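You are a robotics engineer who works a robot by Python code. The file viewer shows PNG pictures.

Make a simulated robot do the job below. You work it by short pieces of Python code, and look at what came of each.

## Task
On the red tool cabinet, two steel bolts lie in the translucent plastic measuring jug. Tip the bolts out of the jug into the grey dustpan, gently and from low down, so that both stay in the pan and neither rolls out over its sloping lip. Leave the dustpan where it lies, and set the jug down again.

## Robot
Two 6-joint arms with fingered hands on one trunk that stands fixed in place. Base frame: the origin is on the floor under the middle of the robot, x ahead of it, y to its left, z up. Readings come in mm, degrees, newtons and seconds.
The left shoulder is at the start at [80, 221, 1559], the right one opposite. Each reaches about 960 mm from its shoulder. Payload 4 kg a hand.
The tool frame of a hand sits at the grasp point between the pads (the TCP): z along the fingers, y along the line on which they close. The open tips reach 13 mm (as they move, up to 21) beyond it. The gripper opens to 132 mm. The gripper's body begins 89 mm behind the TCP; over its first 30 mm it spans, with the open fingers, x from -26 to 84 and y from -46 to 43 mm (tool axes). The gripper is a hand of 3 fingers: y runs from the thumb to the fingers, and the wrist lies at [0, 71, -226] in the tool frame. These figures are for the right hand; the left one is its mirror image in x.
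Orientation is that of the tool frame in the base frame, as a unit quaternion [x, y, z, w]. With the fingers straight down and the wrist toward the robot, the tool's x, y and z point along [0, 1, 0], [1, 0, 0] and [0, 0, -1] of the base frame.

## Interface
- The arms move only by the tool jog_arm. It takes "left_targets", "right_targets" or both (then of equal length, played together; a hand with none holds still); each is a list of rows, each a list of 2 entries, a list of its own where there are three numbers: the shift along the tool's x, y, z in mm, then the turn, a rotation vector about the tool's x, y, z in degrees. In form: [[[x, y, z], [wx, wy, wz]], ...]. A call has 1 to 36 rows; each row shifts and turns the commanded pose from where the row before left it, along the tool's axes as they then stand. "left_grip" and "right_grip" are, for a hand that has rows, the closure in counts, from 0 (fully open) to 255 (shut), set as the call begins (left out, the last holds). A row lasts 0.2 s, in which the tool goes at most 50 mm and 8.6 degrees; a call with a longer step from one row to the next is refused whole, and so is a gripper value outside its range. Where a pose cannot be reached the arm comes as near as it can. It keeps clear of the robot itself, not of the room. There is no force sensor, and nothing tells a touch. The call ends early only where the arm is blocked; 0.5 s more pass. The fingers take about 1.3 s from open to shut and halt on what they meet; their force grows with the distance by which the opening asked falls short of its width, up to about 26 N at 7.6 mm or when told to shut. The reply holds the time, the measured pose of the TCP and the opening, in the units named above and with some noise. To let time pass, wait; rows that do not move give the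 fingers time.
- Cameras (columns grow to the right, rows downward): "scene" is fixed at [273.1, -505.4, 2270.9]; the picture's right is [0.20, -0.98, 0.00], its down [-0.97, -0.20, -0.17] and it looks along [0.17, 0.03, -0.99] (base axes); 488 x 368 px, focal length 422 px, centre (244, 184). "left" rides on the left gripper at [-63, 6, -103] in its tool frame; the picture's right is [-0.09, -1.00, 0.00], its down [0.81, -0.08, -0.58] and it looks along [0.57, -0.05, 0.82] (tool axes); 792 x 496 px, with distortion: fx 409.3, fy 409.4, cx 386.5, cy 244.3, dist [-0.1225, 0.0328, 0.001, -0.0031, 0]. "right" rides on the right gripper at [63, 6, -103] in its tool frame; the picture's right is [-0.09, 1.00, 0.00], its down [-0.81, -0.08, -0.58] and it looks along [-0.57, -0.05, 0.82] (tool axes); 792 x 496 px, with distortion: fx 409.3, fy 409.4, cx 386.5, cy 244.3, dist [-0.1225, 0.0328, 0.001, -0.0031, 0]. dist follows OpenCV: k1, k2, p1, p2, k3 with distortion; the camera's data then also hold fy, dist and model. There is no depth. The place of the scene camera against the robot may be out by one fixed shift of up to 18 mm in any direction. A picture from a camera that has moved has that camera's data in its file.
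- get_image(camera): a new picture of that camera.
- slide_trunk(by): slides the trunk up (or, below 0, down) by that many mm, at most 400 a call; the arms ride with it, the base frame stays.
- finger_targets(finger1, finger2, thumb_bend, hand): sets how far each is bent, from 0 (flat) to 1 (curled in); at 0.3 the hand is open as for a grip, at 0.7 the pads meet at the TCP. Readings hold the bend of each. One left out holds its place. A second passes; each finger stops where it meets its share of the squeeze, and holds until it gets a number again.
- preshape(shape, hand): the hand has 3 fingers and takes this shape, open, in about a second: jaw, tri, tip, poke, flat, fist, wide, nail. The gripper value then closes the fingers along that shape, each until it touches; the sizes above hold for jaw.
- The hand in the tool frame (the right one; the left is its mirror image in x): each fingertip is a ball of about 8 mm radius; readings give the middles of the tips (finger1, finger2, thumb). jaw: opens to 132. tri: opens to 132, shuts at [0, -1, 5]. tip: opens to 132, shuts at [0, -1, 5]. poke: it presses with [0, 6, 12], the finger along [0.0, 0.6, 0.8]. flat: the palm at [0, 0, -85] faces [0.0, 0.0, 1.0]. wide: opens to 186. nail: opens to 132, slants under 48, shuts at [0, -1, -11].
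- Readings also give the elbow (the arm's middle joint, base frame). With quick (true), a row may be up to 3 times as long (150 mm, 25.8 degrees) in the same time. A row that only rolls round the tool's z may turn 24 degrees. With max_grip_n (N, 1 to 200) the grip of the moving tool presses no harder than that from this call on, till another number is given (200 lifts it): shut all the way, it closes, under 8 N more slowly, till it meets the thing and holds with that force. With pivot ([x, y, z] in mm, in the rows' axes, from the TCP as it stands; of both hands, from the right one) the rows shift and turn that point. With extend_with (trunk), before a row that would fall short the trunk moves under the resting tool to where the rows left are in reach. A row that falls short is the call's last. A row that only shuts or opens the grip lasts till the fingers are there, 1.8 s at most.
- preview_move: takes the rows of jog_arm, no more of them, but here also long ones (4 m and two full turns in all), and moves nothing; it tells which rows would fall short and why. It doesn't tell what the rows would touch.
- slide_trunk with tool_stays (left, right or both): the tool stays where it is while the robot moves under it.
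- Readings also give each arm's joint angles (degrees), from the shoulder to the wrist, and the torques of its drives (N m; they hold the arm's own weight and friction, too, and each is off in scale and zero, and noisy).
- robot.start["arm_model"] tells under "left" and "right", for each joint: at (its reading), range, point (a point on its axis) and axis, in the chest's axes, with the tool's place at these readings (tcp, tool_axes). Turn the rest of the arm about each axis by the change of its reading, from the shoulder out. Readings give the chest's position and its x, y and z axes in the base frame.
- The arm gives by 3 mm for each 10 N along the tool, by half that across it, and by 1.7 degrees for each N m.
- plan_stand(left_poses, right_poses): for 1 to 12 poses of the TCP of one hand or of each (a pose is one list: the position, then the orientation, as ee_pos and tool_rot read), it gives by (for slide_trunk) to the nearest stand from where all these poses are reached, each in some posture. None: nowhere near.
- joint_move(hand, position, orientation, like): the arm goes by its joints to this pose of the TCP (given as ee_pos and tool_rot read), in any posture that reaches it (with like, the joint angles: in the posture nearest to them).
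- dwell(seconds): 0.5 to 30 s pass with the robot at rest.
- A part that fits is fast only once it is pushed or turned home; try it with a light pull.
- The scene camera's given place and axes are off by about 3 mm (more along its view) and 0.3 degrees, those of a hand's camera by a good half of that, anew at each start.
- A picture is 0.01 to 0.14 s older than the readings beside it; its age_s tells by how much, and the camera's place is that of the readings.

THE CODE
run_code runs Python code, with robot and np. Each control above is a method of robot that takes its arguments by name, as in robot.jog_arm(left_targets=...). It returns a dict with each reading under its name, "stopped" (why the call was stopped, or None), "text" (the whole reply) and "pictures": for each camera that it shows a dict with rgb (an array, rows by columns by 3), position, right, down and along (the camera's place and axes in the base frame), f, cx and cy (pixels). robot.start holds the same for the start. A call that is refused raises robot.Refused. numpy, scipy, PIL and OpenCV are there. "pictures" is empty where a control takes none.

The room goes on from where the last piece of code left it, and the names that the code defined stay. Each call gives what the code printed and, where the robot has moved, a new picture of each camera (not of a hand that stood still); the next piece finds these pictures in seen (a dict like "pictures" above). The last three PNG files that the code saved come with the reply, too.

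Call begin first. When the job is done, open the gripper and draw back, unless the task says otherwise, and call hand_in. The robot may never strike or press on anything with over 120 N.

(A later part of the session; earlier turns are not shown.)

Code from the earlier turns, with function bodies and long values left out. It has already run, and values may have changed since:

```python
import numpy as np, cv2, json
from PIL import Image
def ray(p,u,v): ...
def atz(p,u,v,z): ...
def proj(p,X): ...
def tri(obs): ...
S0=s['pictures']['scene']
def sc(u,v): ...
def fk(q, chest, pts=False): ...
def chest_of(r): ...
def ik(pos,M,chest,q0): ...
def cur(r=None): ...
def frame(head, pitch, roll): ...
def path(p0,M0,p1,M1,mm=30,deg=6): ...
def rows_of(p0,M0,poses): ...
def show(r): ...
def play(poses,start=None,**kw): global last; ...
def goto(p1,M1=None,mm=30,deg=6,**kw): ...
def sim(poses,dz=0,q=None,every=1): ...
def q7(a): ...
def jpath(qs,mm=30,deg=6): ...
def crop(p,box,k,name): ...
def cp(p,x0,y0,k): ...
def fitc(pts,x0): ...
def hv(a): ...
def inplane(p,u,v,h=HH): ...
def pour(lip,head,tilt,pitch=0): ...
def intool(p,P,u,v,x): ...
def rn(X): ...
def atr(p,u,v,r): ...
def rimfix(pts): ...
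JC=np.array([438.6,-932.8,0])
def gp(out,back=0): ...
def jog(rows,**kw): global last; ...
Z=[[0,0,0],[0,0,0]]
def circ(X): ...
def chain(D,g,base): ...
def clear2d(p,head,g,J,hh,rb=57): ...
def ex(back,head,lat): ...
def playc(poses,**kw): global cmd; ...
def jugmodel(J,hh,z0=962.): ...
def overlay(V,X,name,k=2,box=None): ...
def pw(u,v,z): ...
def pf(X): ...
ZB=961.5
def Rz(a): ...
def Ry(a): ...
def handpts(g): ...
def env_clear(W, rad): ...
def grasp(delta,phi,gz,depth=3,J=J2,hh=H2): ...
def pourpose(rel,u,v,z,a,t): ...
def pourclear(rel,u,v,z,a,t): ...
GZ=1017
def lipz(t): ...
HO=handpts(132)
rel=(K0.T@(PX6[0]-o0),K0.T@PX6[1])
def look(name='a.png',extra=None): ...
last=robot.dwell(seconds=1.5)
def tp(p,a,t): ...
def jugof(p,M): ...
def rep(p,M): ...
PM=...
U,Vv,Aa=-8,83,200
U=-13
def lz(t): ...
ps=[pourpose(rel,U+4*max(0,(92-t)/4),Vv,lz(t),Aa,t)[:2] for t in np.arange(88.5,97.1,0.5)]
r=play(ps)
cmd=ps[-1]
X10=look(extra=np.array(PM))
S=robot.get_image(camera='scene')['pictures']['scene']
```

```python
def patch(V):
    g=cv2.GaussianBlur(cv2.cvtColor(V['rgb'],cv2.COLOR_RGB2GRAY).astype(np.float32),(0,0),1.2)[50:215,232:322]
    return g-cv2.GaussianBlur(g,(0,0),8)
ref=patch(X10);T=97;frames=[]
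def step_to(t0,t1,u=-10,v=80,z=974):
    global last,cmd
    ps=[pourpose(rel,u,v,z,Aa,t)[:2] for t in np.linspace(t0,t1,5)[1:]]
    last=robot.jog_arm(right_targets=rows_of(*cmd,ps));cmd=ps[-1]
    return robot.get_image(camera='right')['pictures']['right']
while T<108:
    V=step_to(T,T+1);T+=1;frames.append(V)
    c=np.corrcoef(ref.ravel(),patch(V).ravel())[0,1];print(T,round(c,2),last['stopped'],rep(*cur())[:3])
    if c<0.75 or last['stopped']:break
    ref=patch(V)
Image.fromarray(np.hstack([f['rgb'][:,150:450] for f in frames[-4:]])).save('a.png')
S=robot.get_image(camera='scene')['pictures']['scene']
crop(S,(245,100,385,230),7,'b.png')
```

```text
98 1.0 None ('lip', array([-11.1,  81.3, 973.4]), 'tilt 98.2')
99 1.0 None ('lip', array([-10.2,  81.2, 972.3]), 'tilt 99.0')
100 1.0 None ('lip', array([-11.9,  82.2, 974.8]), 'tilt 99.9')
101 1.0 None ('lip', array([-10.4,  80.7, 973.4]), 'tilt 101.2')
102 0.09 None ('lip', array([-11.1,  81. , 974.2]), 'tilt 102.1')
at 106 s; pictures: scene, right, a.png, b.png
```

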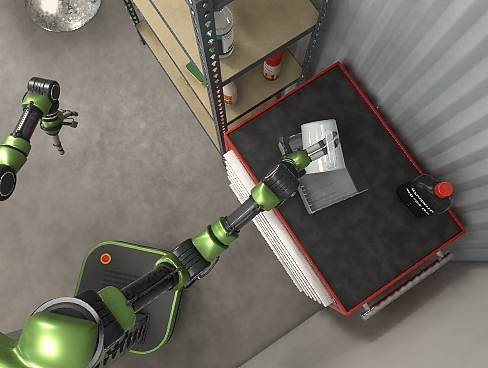

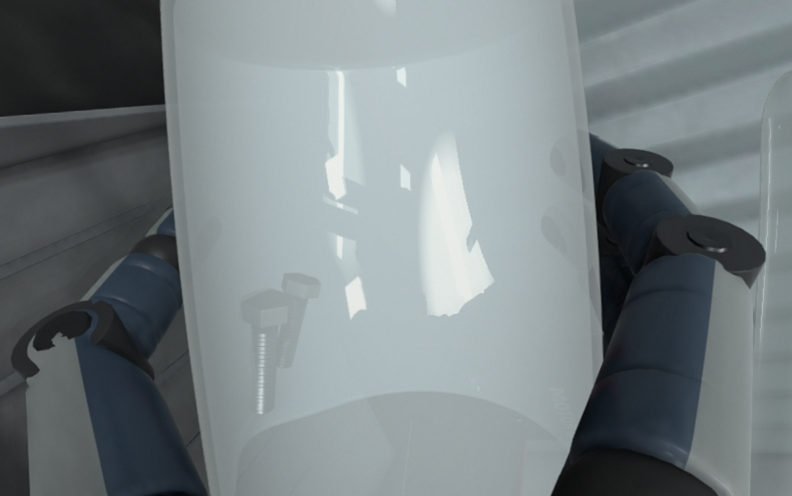

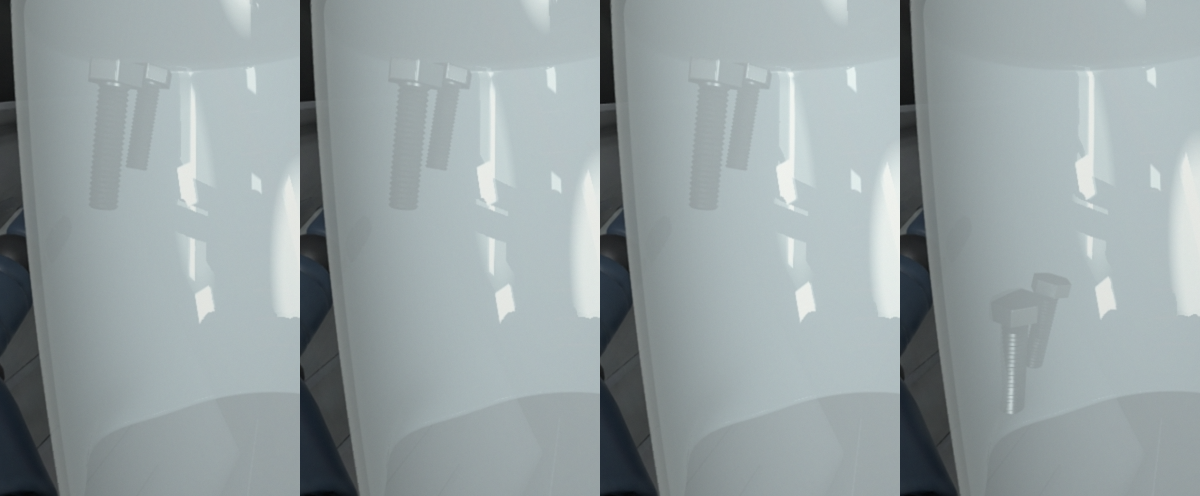

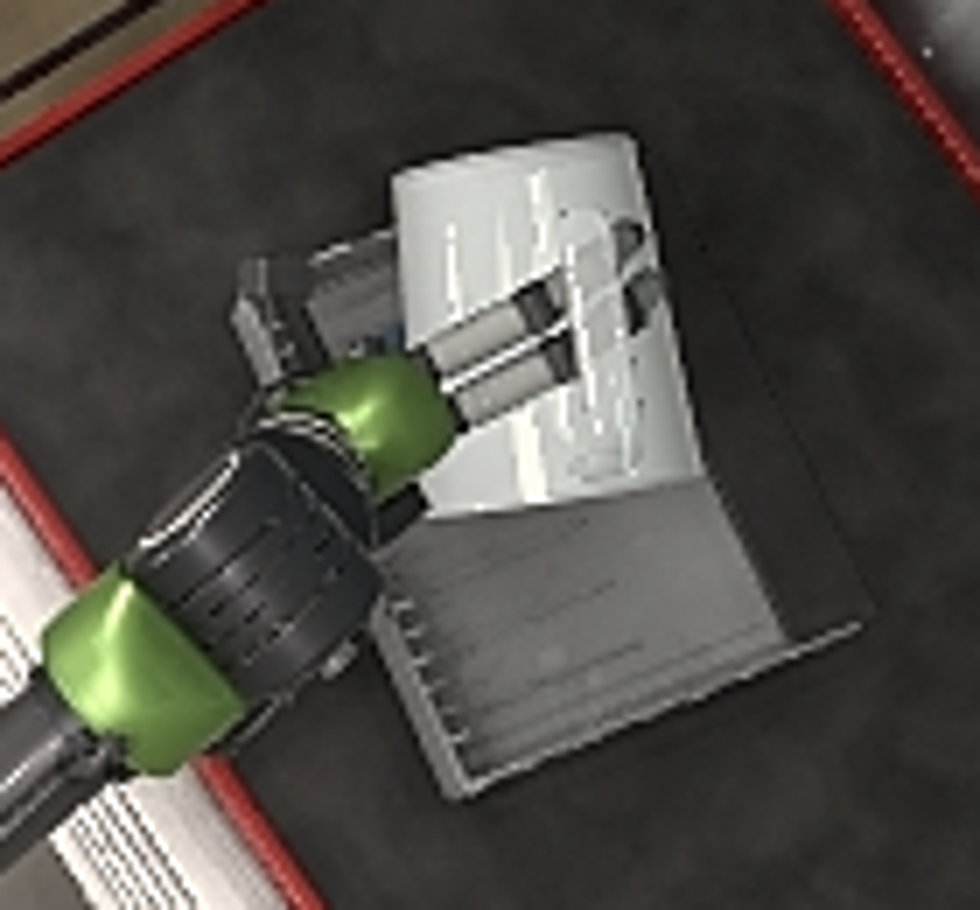

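```python
last=robot.dwell(seconds=2)
V=robot.get_image(camera='right')['pictures']['right'];crop(V,(150,250,450,496),4,'a.png')
S=robot.get_image(camera='scene')['pictures']['scene']
crop(S,(245,100,385,230),7,'b.png')
```

```text
at 108 s; pictures: scene, a.png, b.png
```

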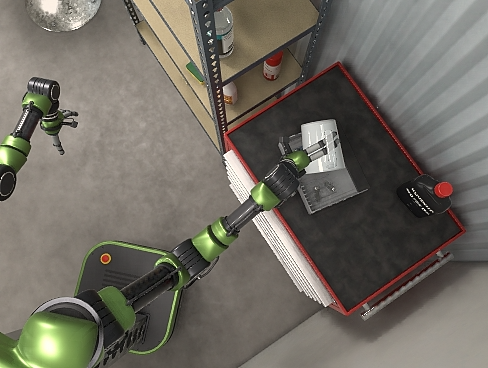

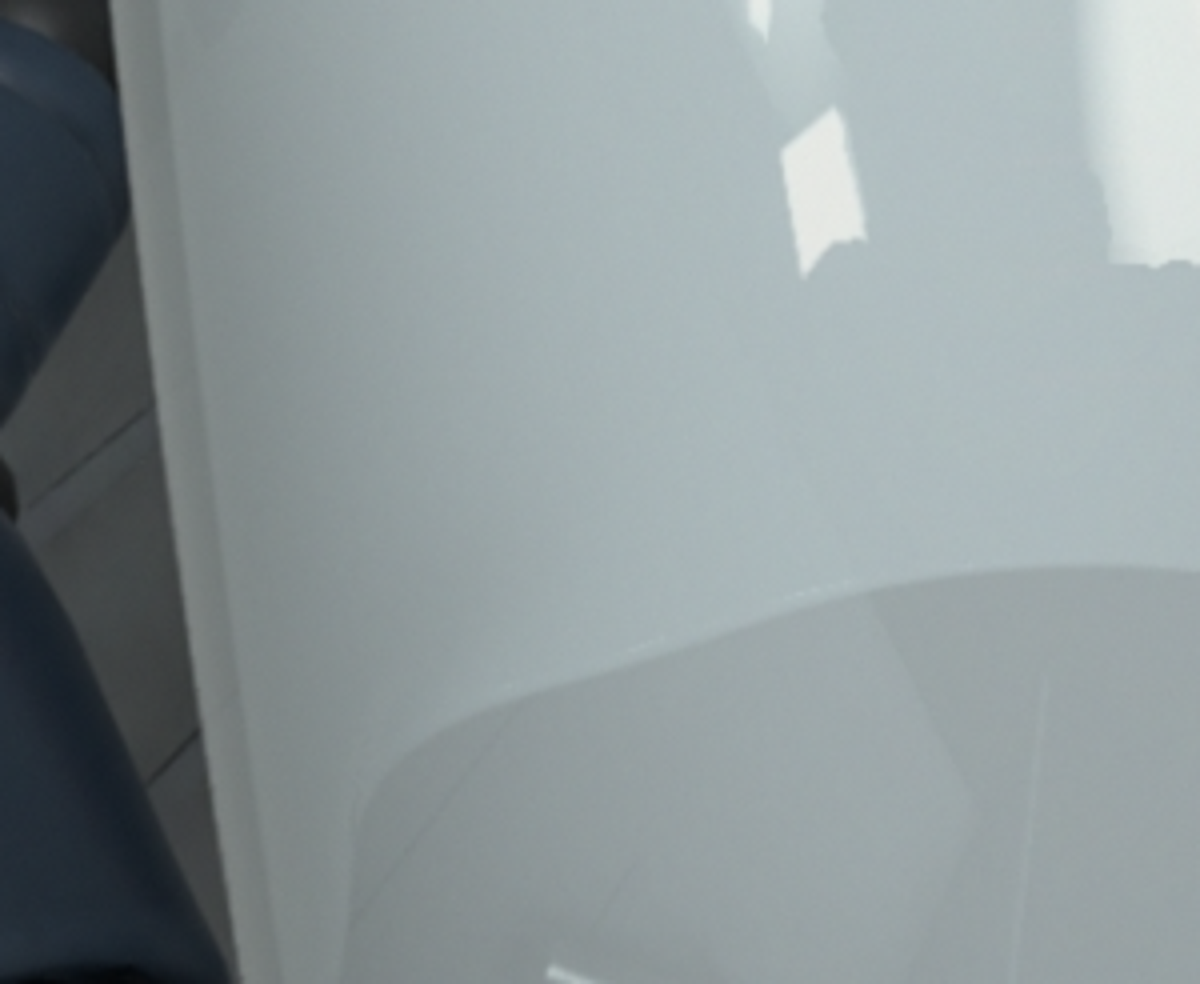

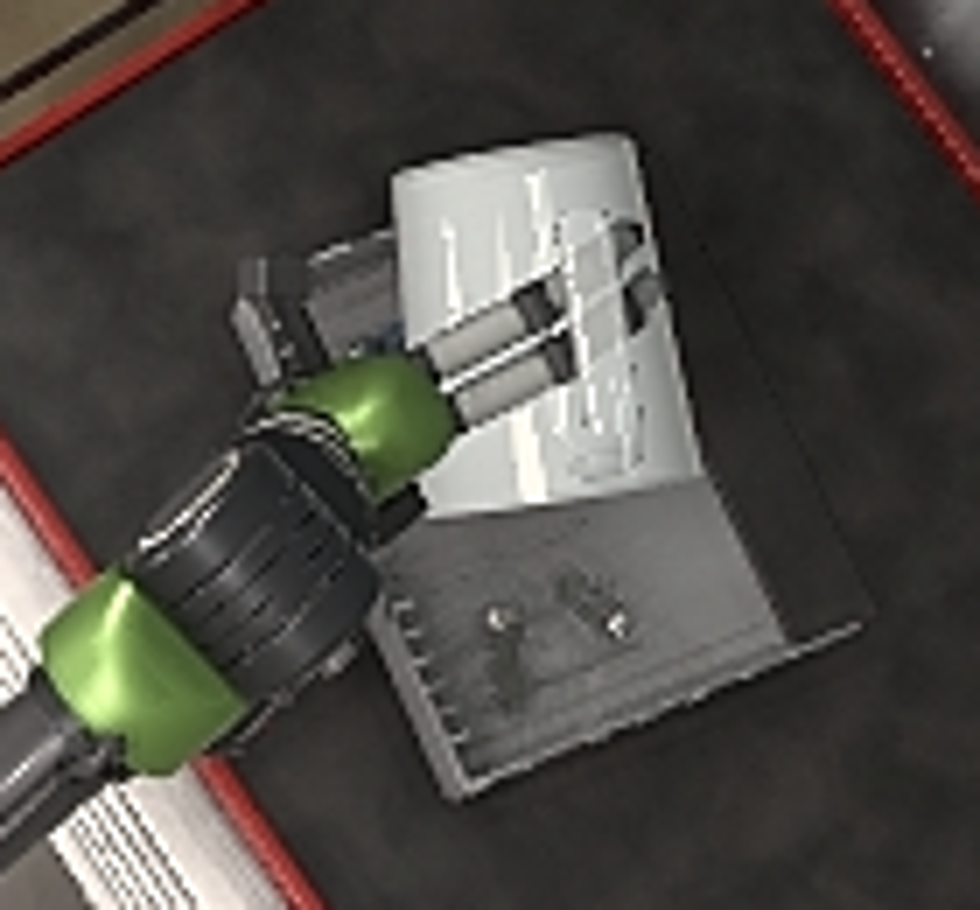

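```python
p0,M0=cur()
Kf=Rz(227.);of=JC+[0,0,ZB]
pf_,Mf=of+Kf@rel[0],Kf@rel[1]
WP=[(p0+[0,0,55],M0),tp([660,-675,1130],205,65),tp([570,-740,1125],220,30),tp([480,-840,1110],227,3),(pf_+[0,0,60],Mf),(pf_+[0,0,20],Mf)]
ps=[];a=(p0,M0)
for w in WP: ps+=path(*a,*w,mm=15,deg=4);a=w
print(len(ps));sim(ps,every=4)
for p,M in ps[3::4]+ps[-1:]:print(*rep(p,M)[2:])
```

```text
45
0 [ 668. -664. 1076.] q [ 39.  28.  86.  15. -79.  14.] err 0.0 elb [ 243. -356. 1098.] wr [ 497. -562. 1204.]
4 [ 667. -665. 1119.] q [ 39.  32.  89.  12. -88.  15.] err 0.0 elb [ 259. -366. 1111.] wr [ 504. -561. 1254.]
8 [ 664. -669. 1124.] q [ 36.  37.  86.   0. -97.   9.] err 0.0 elb [ 284. -372. 1131.] wr [ 532. -555. 1283.]
12 [ 661. -674. 1129.] q [  34.   41.   81.  -12. -104.    2.] err 0.0 elb [ 308. -375. 1152.] wr [ 565. -546. 1303.]
16 [ 633. -694. 1128.] q [  34.   41.   81.  -24. -107.  -11.] err 0.0 elb [ 308. -377. 1153.] wr [ 564. -552. 1304.]
20 [ 597. -720. 1126.] q [  36.   40.   82.  -35. -105.  -25.] err 0.0 elb [ 297. -379. 1145.] wr [ 548. -561. 1294.]
24 [ 561. -750. 1124.] q [ 38.  37.  84. -44. -99. -37.] err 0.0 elb [ 281. -380. 1134.] wr [ 528. -573. 1277.]
28 [ 525. -790. 1118.] q [ 41.  35.  83. -51. -90. -43.] err 0.0 elb [ 263. -384. 1123.] wr [ 502. -596. 1250.]
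32 [ 489. -830. 1112.] q [ 45.  33.  82. -58. -80. -47.] err 0.0 elb [ 243. -388. 1114.] wr [ 473. -621. 1221.]
36 [ 465. -876. 1098.] q [ 50.  34.  75. -59. -72. -46.] err 0.0 elb [ 235. -406. 1120.] wr [ 452. -662. 1198.]
40 [ 445. -924. 1081.] q [ 54.  38.  65. -61. -65. -42.] err 0.0 elb [ 232. -432. 1136.] wr [ 433. -708. 1177.]
44 [ 440. -936. 1037.] q [ 55.  39.  56. -65. -60. -34.] err 0.0 elb [ 231. -438. 1141.] wr [ 429. -720. 1132.]
tilt 102.1 jug {'back': 53, 'left': 79, 'right': 110, 'handle': 52, 'floor': 66} hand 60 bottle 245.0
tilt 87.3 jug {'back': 74, 'left': 76, 'right': 100, 'handle': 75, 'floor': 93} hand 66 bottle 238.0
tilt 72.4 jug {'back': 92, 'left': 74, 'right': 107, 'handle': 95, 'floor': 100} hand 74 bottle 233.0
tilt 58.0 jug {'back': 84, 'left': 90, 'right': 122, 'handle': 92, 'floor': 94} hand 80 bottle 216.0
tilt 44.0 jug {'back': 78, 'left': 126, 'right': 111, 'handle': 77, 'floor': 88} hand 91 bottle 190.0
tilt 30.0 jug {'back': 74, 'left': 153, 'right': 68, 'handle': 82, 'floor': 88} hand 86 bottle 170.0
tilt 19.2 jug {'back': 79, 'left': 184, 'right': 56, 'handle': 109, 'floor': 86} hand 83 bottle 144.0
tilt 8.4 jug {'back': 91, 'left': 214, 'right': 64, 'handle': 139, 'floor': 86} hand 75 bottle 124.0
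tilt 2.2 jug {'back': 124, 'left': 252, 'right': 76, 'handle': 169, 'floor': 79} hand 70 bottle 104.0
tilt 0.8 jug {'back': 152, 'left': 290, 'right': 86, 'handle': 214, 'floor': 64} hand 82 bottle 87.0
tilt 0.0 jug {'back': 165, 'left': 305, 'right': 76, 'handle': 236, 'floor': 30} hand 47 bottle 84.0
tilt 0.0 jug {'back': 164, 'left': 303, 'right': 68, 'handle': 236, 'floor': 16} hand 33 bottle 84.0
at 108 s; pictures: none, as the robot has not moved
```

```python
r=play(ps);print(r['right_fingertips'],*rep(*cur()),jugof(*cur())[0])
X11=look()
S=robot.get_image(camera='scene')['pictures']['scene']
crop(S,(245,100,470,300),5,'b.png')
```

```text
stopped None t 118.3 pos [437.8, -936.1, 1035.1] rot [0.474, 0.697, -0.301, 0.446] gap 101.4 
 q [55.2, 37.9, 0.0, 57.8, -64.3, -60.1, -34.8] elbow [229.0, -434.0, 1135.8] chest [4.4, -3.2, 1409.7] 
 tq [-0.26, 21.03, 0.38, 8.11, -0.74, 0.53, 0.3] bend [0.39, 0.39, 0.4]
[[12.0, 59.6, 6.0], [-12.0, 59.0, 4.8], [0.4, -58.1, 4.3]] lip [-353.5  212.9 1124.3] tilt 0.2 jug {'back': 165, 'left': 304, 'right': 69, 'handle': 237, 'floor': 14} hand 31 bottle 86.0 [ 437.   -932.86  979.5 ]
at 118 s; pictures: scene, right, a.png, b.png
```

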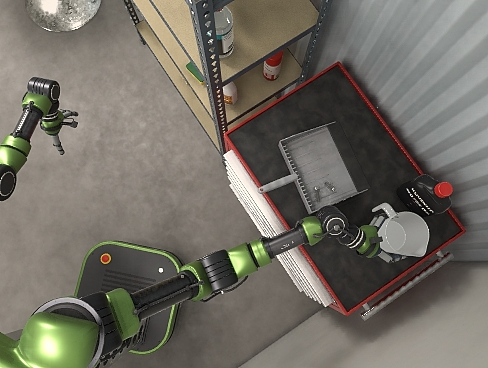

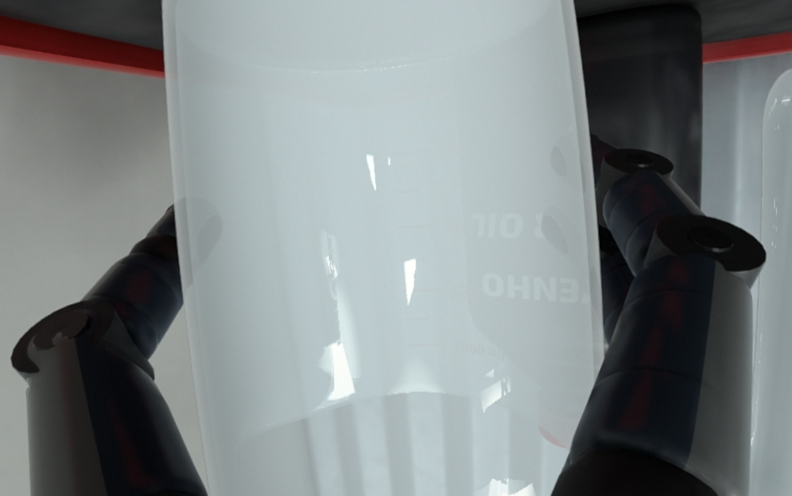

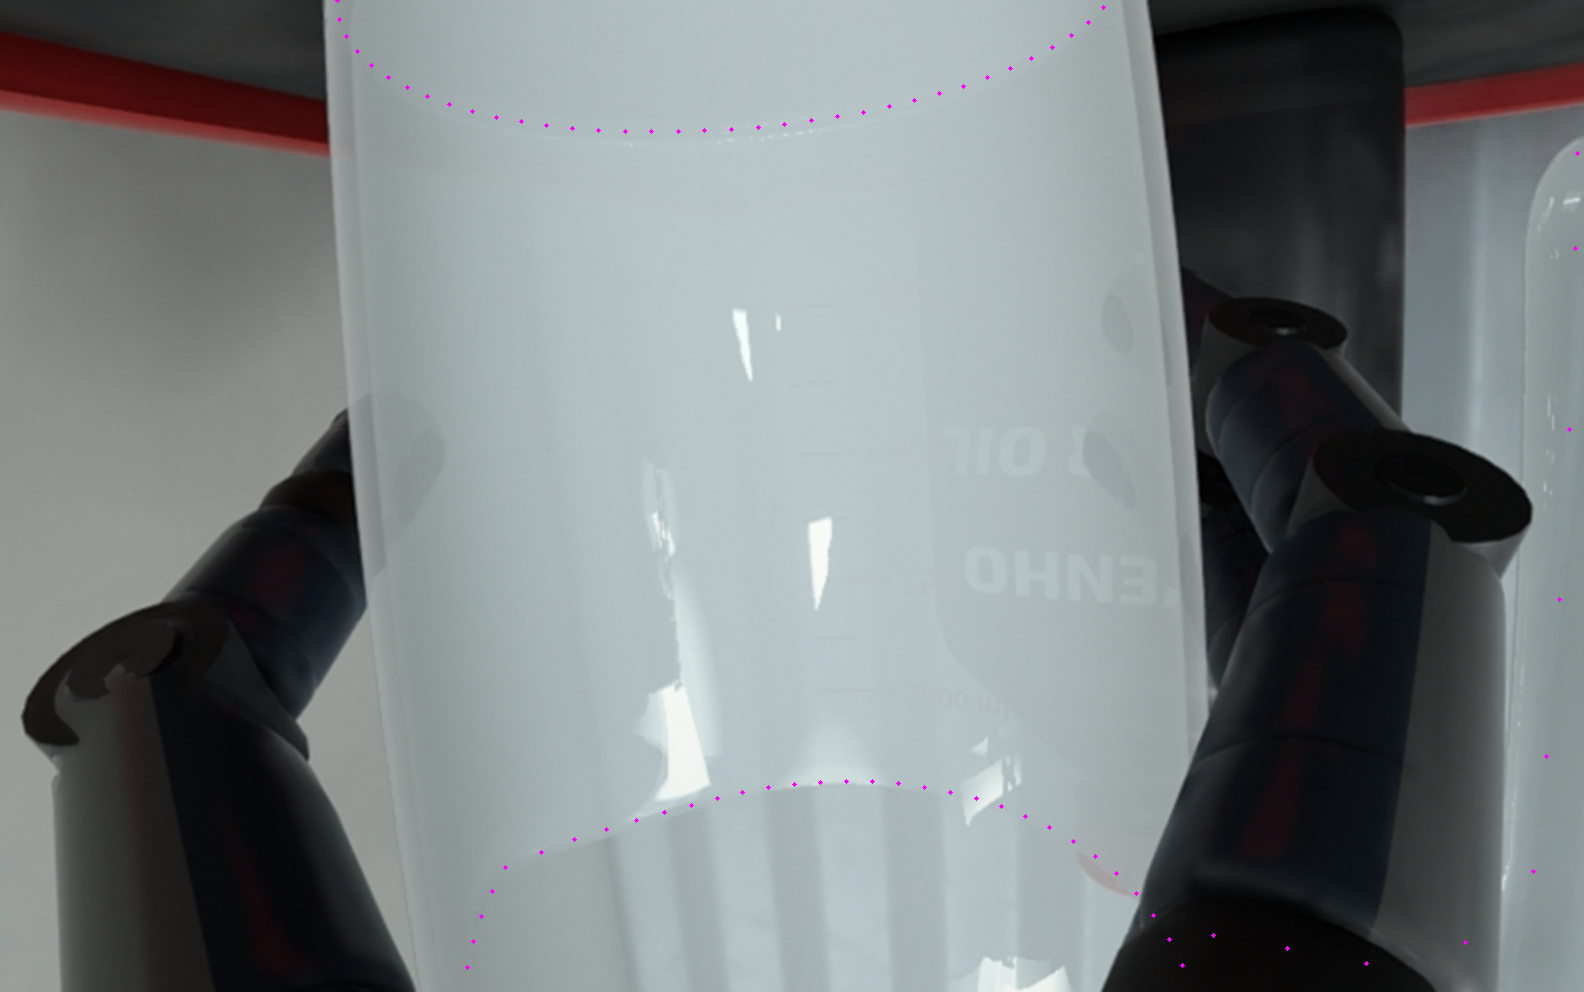

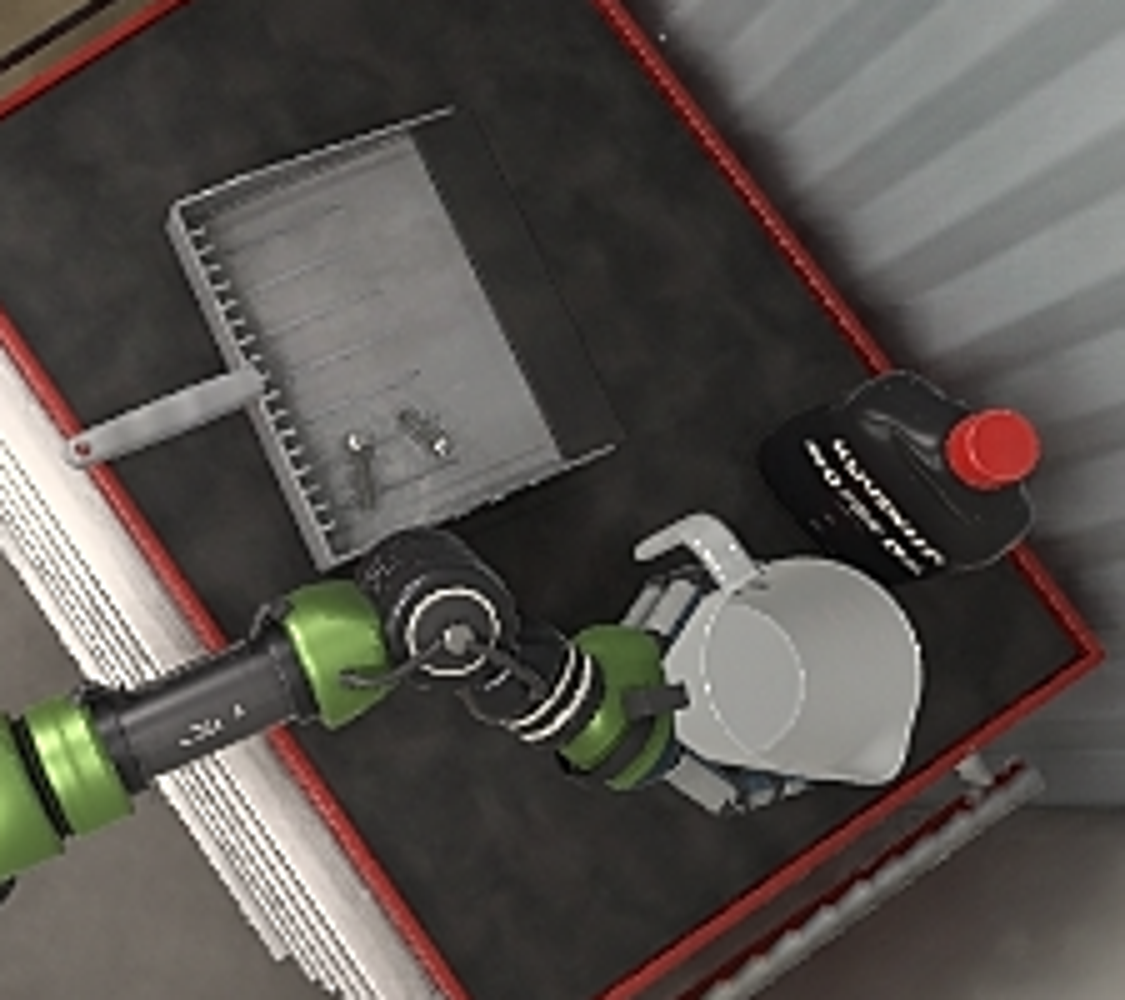

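```python
p0,M0=cur()
r=goto([p0[0],p0[1],1021],Mf,mm=3)
for i in range(3):
    z=cur()[0][2]
    if z<1017.0:break
    d=min(2.5,z-1016.3)
    r=jog([[(Mf.T@np.array([0,0,-d/2])).tolist(),[0,0,0]]]*2+[Z])
X12=look()
```

```text
stopped None t 119.8 pos [438.8, -937.0, 1022.0] rot [0.471, 0.7, -0.298, 0.447] gap 101.4 
 q [55.4, 37.9, 0.0, 55.4, -65.4, -58.6, -32.7] elbow [229.0, -434.0, 1135.8] chest [4.3, -3.1, 1409.7] 
 tq [-0.21, 22.07, 0.03, 8.21, -0.8, 0.49, 0.27] bend [0.39, 0.39, 0.4]
stopped None t 120.4 pos [437.8, -936.4, 1019.2] rot [0.471, 0.7, -0.298, 0.447] gap 101.4 
 q [55.4, 37.9, 0.0, 55.1, -65.6, -58.5, -32.3] elbow [229.0, -434.0, 1135.8] chest [4.3, -3.1, 1409.7] 
 tq [-0.18, 22.08, 0.29, 8.29, -0.82, 0.53, 0.29] bend [0.39, 0.39, 0.4]
stopped None t 121.1 pos [439.0, -936.6, 1017.9] rot [0.471, 0.7, -0.298, 0.446] gap 101.4 
 q [55.4, 38.1, 0.0, 54.4, -65.9, -58.2, -31.8] elbow [230.1, -436.6, 1135.4] chest [4.3, -3.1, 1409.7] 
 tq [-0.23, 21.79, 0.15, 7.91, -0.74, 0.48, 0.23] bend [0.39, 0.39, 0.4]
stopped None t 121.8 pos [439.0, -936.2, 1017.7] rot [0.47, 0.7, -0.299, 0.447] gap 101.4 
 q [55.4, 38.0, 0.0, 54.4, -66.0, -58.2, -31.7] elbow [226.8, -435.5, 1141.2] chest [4.2, -2.8, 1409.7] 
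 tq [0.08, 20.46, 0.59, 6.82, -0.43, 0.2, 0.04] bend [0.39, 0.39, 0.4]
at 122 s; pictures: scene, right, a.png
```

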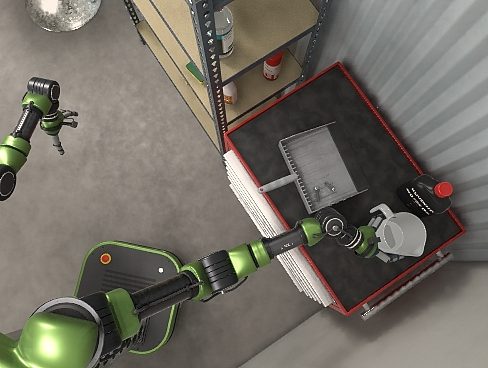

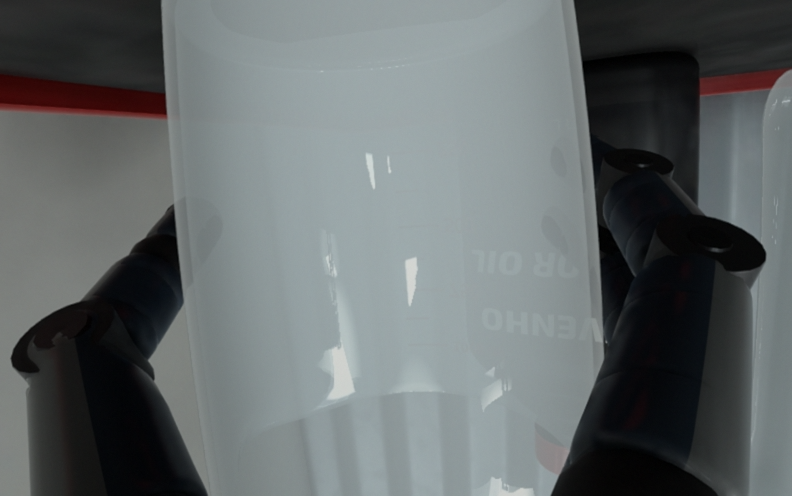

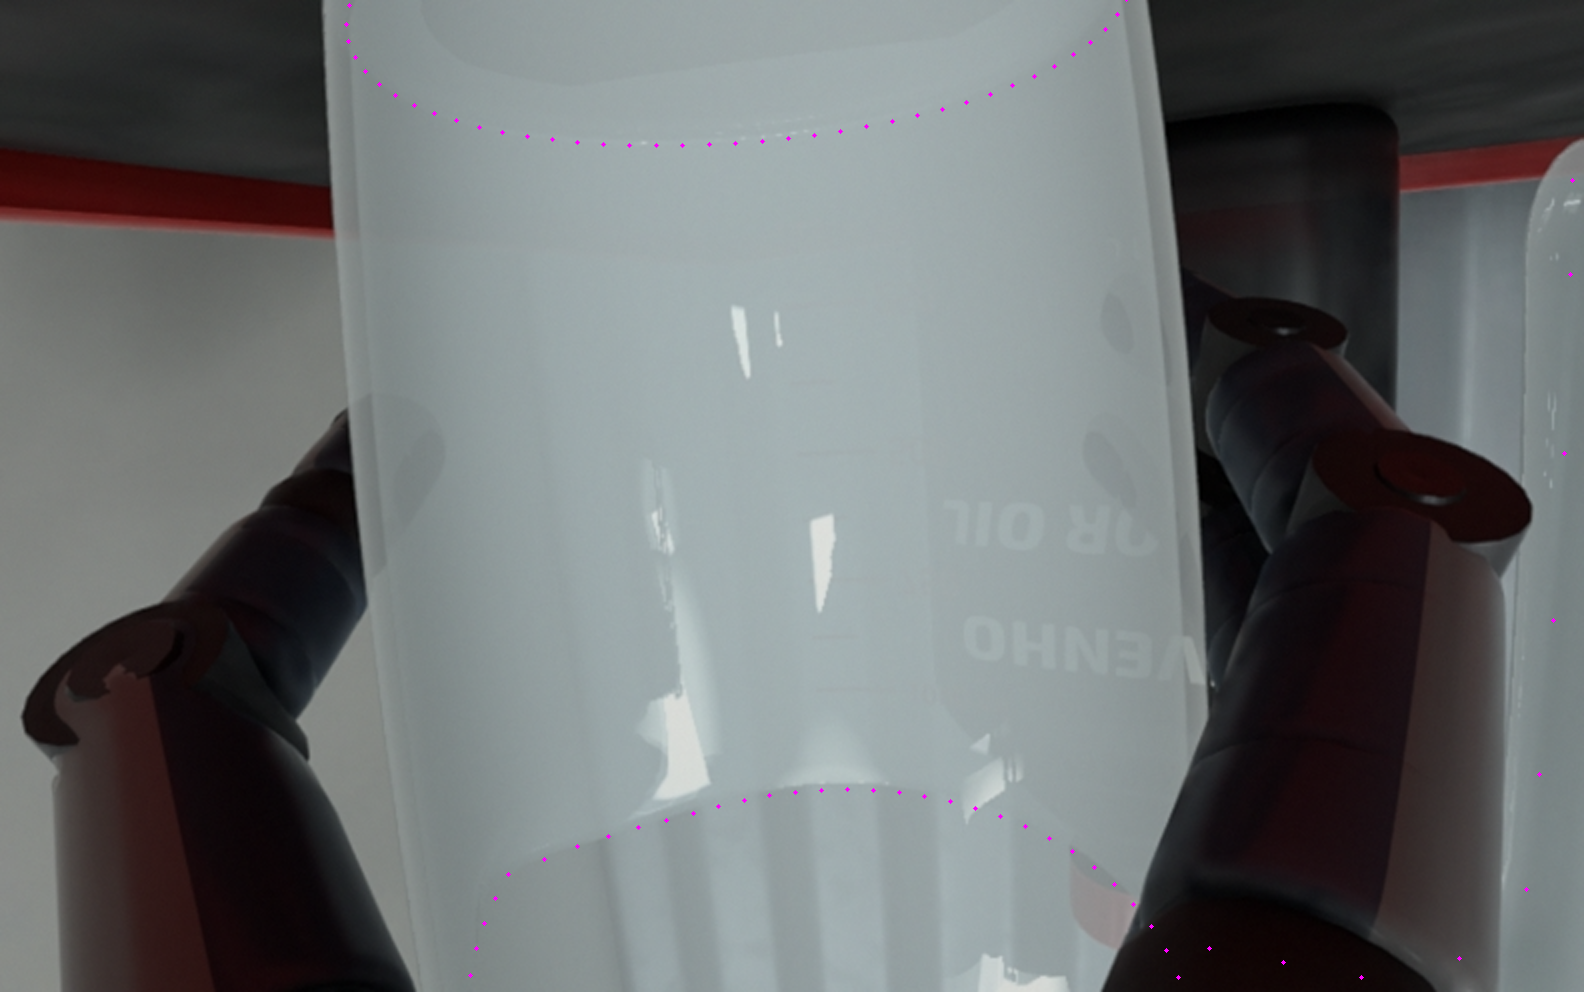

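```python
o,K=jugof(*cur());J4=np.array([o[0],o[1],0]);H4=np.degrees(np.arctan2(K[1,0],K[0,0]))+180;print(J4,H4)
r=jog([Z,Z,Z],right_grip=10);print(r['right_fingertips'])
r=play([grasp(d,25,GZ+1,J=J4,hh=H4)[:2] for d in np.linspace(24,3,16)])
X13=robot.get_image(camera='right')['pictures']['right']
overlay(X13,jugmodel(J4,H4),'a.png')
```

```text
[ 438.07 -932.96    0.  ] 47.303101578859696
stopped None t 123.5 pos [439.4, -935.7, 1016.3] rot [0.471, 0.7, -0.298, 0.447] gap 126.2 
 q [55.4, 38.0, 0.0, 54.4, -65.9, -58.2, -31.6] elbow [226.8, -435.5, 1141.2] chest [4.2, -2.8, 1409.7] 
 tq [-0.66, 20.21, 0.14, 7.34, -0.51, 0.22, 0.06] bend [0.31, 0.31, 0.32]
[[11.8, 72.1, 5.6], [-12.1, 72.3, 4.7], [0.3, -73.6, 4.2]]
stopped None t 127.2 pos [437.2, -934.1, 1017.1] rot [0.327, 0.777, -0.212, 0.494] gap 126.2 
 q [62.8, 32.8, 0.0, 63.3, -45.6, -35.6, -58.4] elbow [189.3, -426.9, 1114.9] chest [3.8, -1.6, 1410.2] 
 tq [0.62, 18.85, 0.37, 7.69, -0.11, 0.74, 0.09] bend [0.31, 0.31, 0.32]
at 127 s; pictures: scene, right, a.png
```

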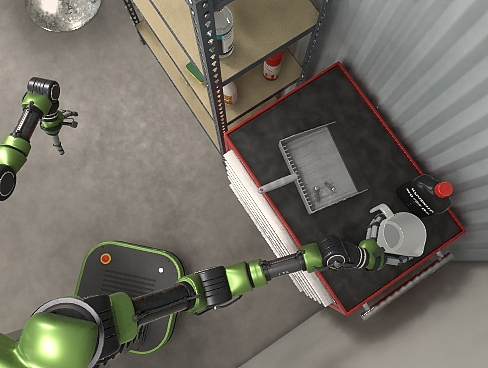

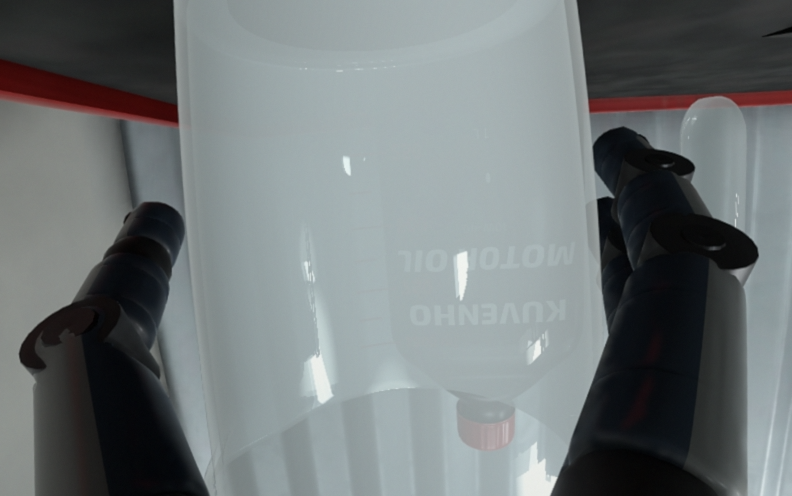

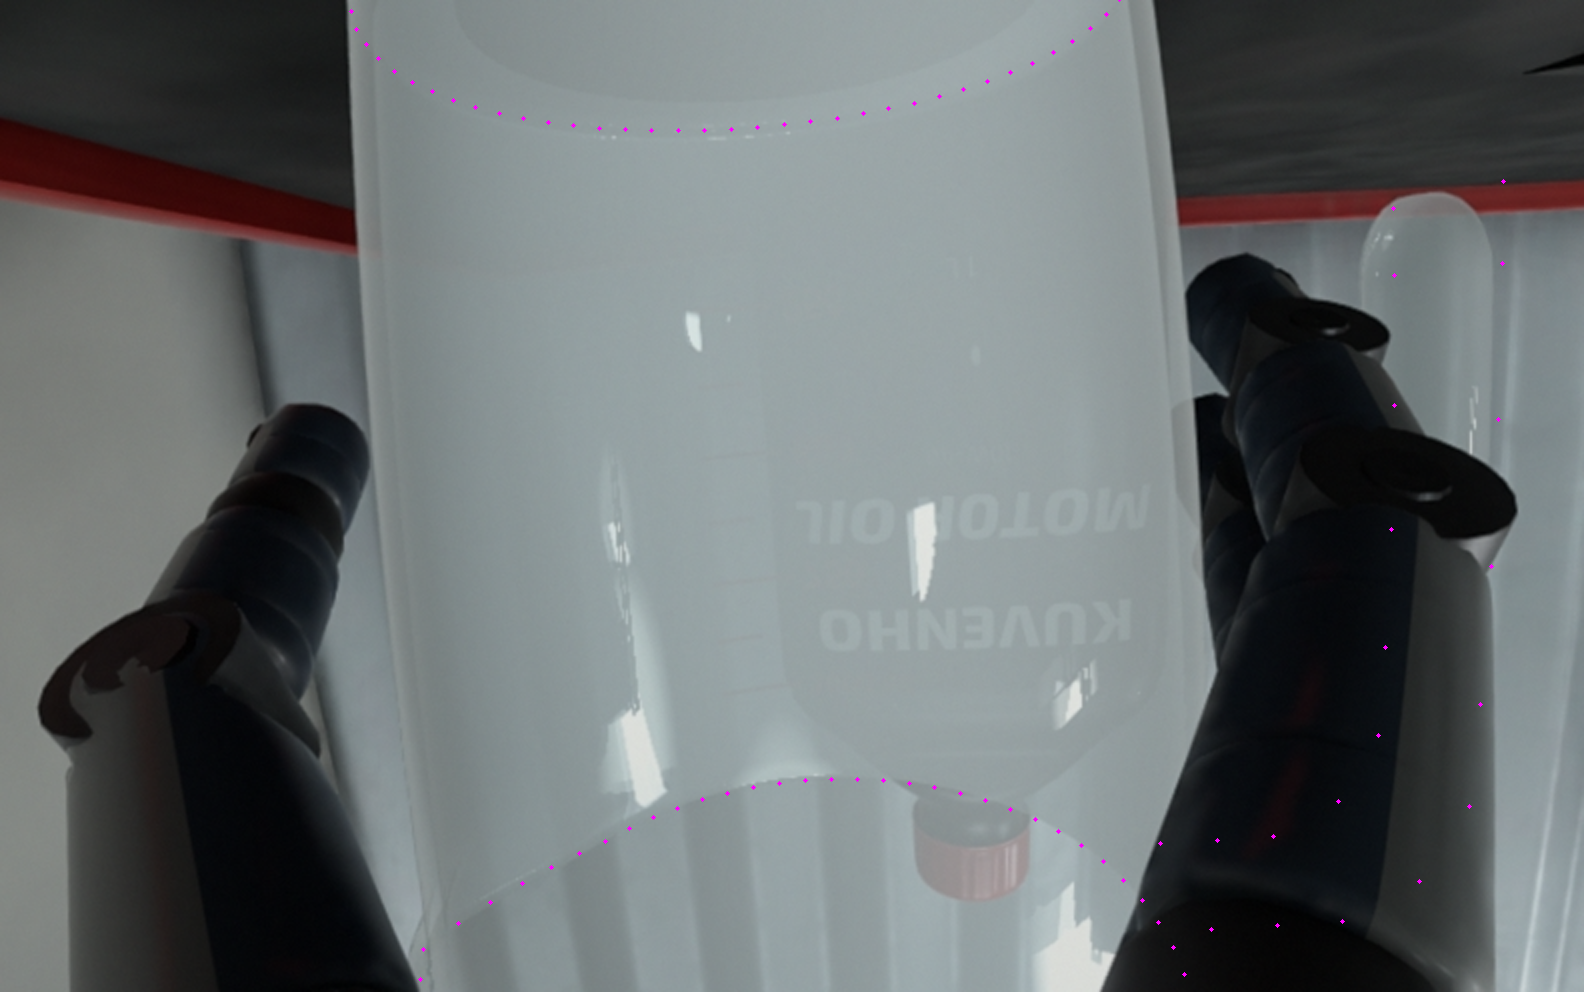

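```python
r=jog([[[0,1,-6],[0,0,0]]]+[[[0,0,-8],[0,0,0]]]*6+[[[0,0,-15],[0,0,0]]]*5)
p0,M0=cur()
ps=path(p0,M0,p0+[-10,40,120],M0);sim(ps,every=3)
r=play(ps,right_grip=0)
```

```text
stopped None t 130.1 pos [357.1, -849.9, 1071.9] rot [0.327, 0.777, -0.212, 0.494] gap 126.2 
 q [66.9, 16.3, 0.0, 98.2, -28.4, -48.1, -79.7] elbow [134.9, -350.2, 1059.9] chest [2.4, -0.5, 1409.4] 
 tq [-0.04, 14.3, 0.03, 7.1, -0.02, 0.78, 0.08] bend [0.31, 0.31, 0.32]
0 [ 355. -842. 1096.] q [ 66.  17. 102. -28. -52. -82.] err 0.0 elb [ 136. -353. 1061.] wr [ 264. -645. 1191.]
3 [ 349. -818. 1168.] q [ 66.  19. 112. -25. -63. -88.] err 0.0 elb [ 142. -364. 1067.] wr [ 258. -621. 1263.]
4 [ 347. -810. 1192.] q [ 65.  20. 115. -24. -67. -89.] err 0.0 elb [ 145. -370. 1070.] wr [ 256. -613. 1287.]
stopped None t 131.6 pos [348.6, -808.3, 1190.6] rot [0.327, 0.777, -0.212, 0.494] gap 131.6 
 q [65.9, 19.6, 0.0, 116.2, -23.6, -67.6, -89.7] elbow [146.1, -366.4, 1071.0] chest [2.6, -0.5, 1409.4] 
 tq [0.16, 14.79, 0.08, 6.5, 0.03, 0.89, 0.12] bend [0.3, 0.3, 0.29]
at 132 s; pictures: scene, right
```

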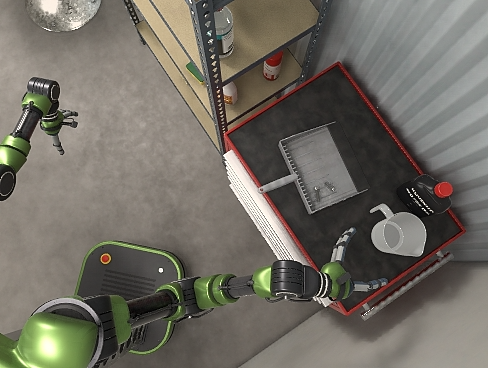

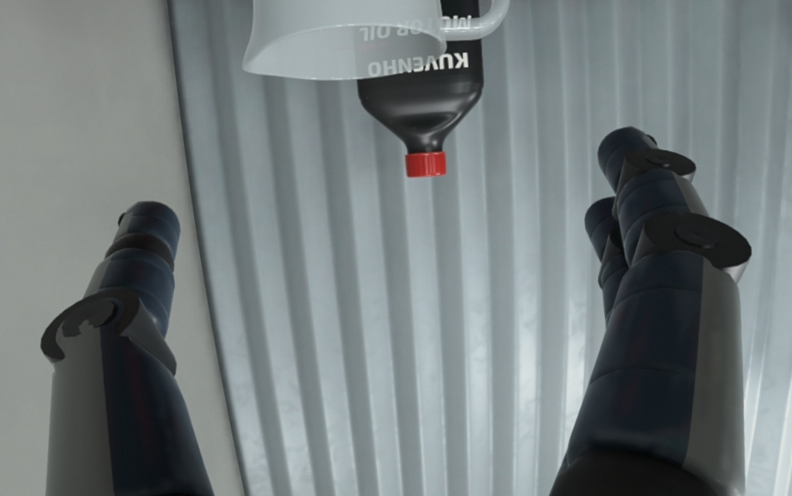

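```python
ch=chest_of(last)
qb,e=ik(np.array([440,-640,1210.]),frame(-58,20,0),ch,q7([60,10,130,40,-70,75]));print(qb,e)
ps=jpath([np.array(last['right_joint angles']),q7([62,15,125,0,-58,-30]),qb],mm=35,deg=7.5)
print(len(ps),min(((HO[:,:3]@M.T+p)[:,2]-HO[:,3]).min() for p,M in ps))
r=play(ps)
last=robot.dwell(seconds=2)
F=robot.get_image(camera='right')['pictures']['right'];crop(F,(130,20,650,400),2,'a.png')
S=robot.get_image(camera='scene')['pictures']['scene']
Image.fromarray(np.hstack([S0['rgb'][90:290,245:470],S['rgb'][90:290,245:470]])).resize((1575,700),Image.BICUBIC).save('b.png')
```

```text
[ 55.44   8.4    0.   132.89  39.19 -74.78  78.93] 2.7721831919899093e-09
30 1156.615136836503
stopped None t 138.4 pos [440.0, -639.9, 1210.5] rot [0.717, -0.398, 0.501, 0.278] gap 131.6 
 q [56.2, 8.3, 0.0, 133.6, 39.8, -75.4, 79.1] elbow [131.4, -297.9, 1042.3] chest [2.7, -0.2, 1409.4] 
 tq [-0.76, 10.25, -0.02, 5.52, 0.3, 0.99, -0.23] bend [0.3, 0.3, 0.29]
at 140 s; pictures: scene, right, a.png, b.png
```

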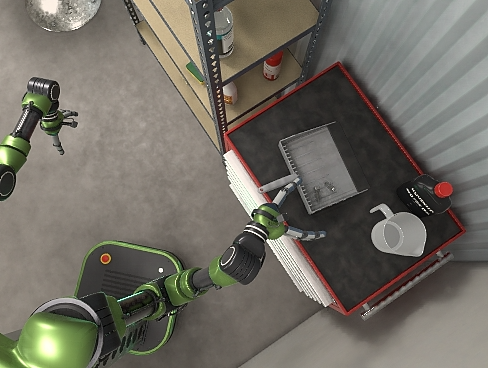

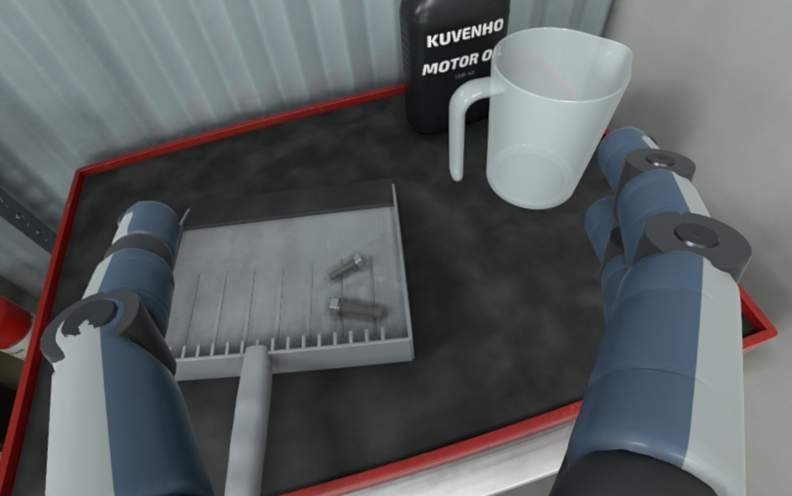

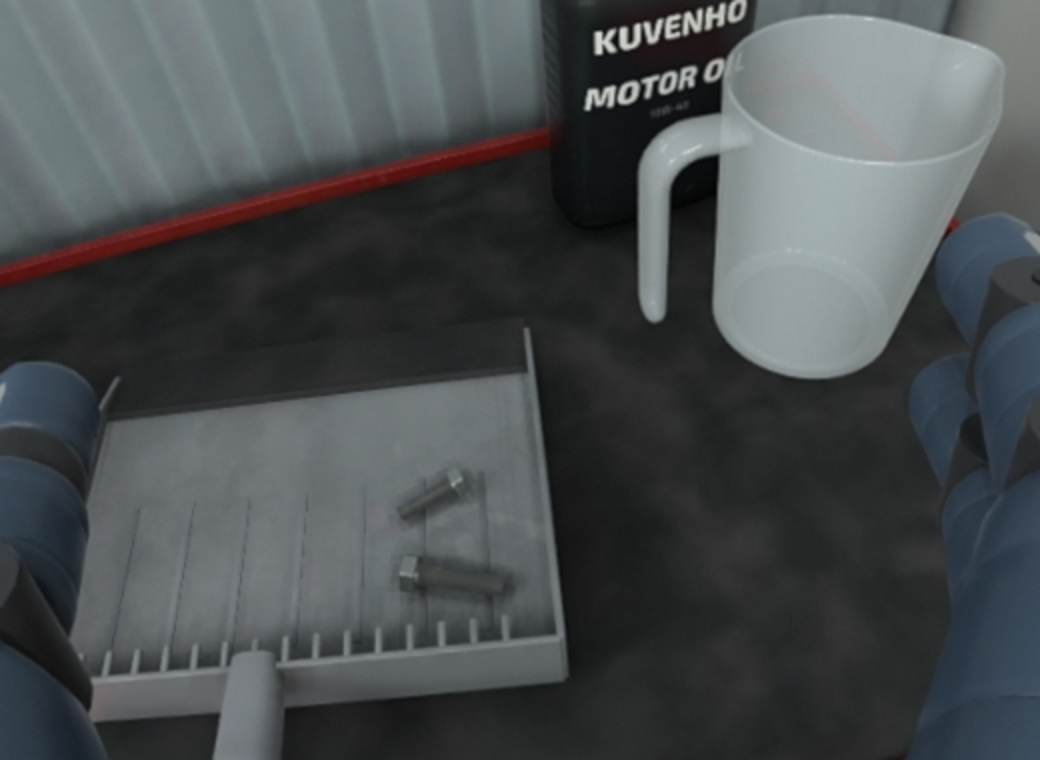

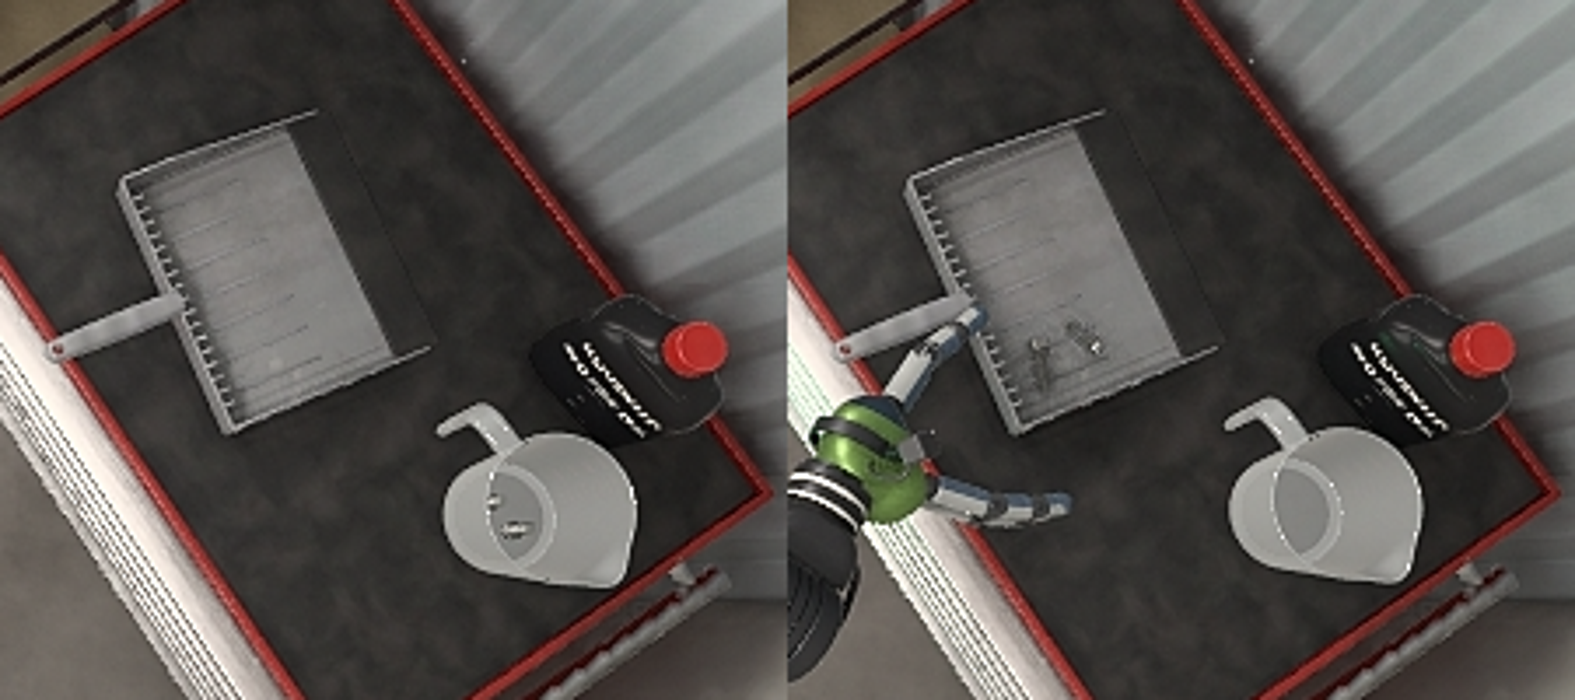

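Request:
hand_in()

```text
Handed in.
```

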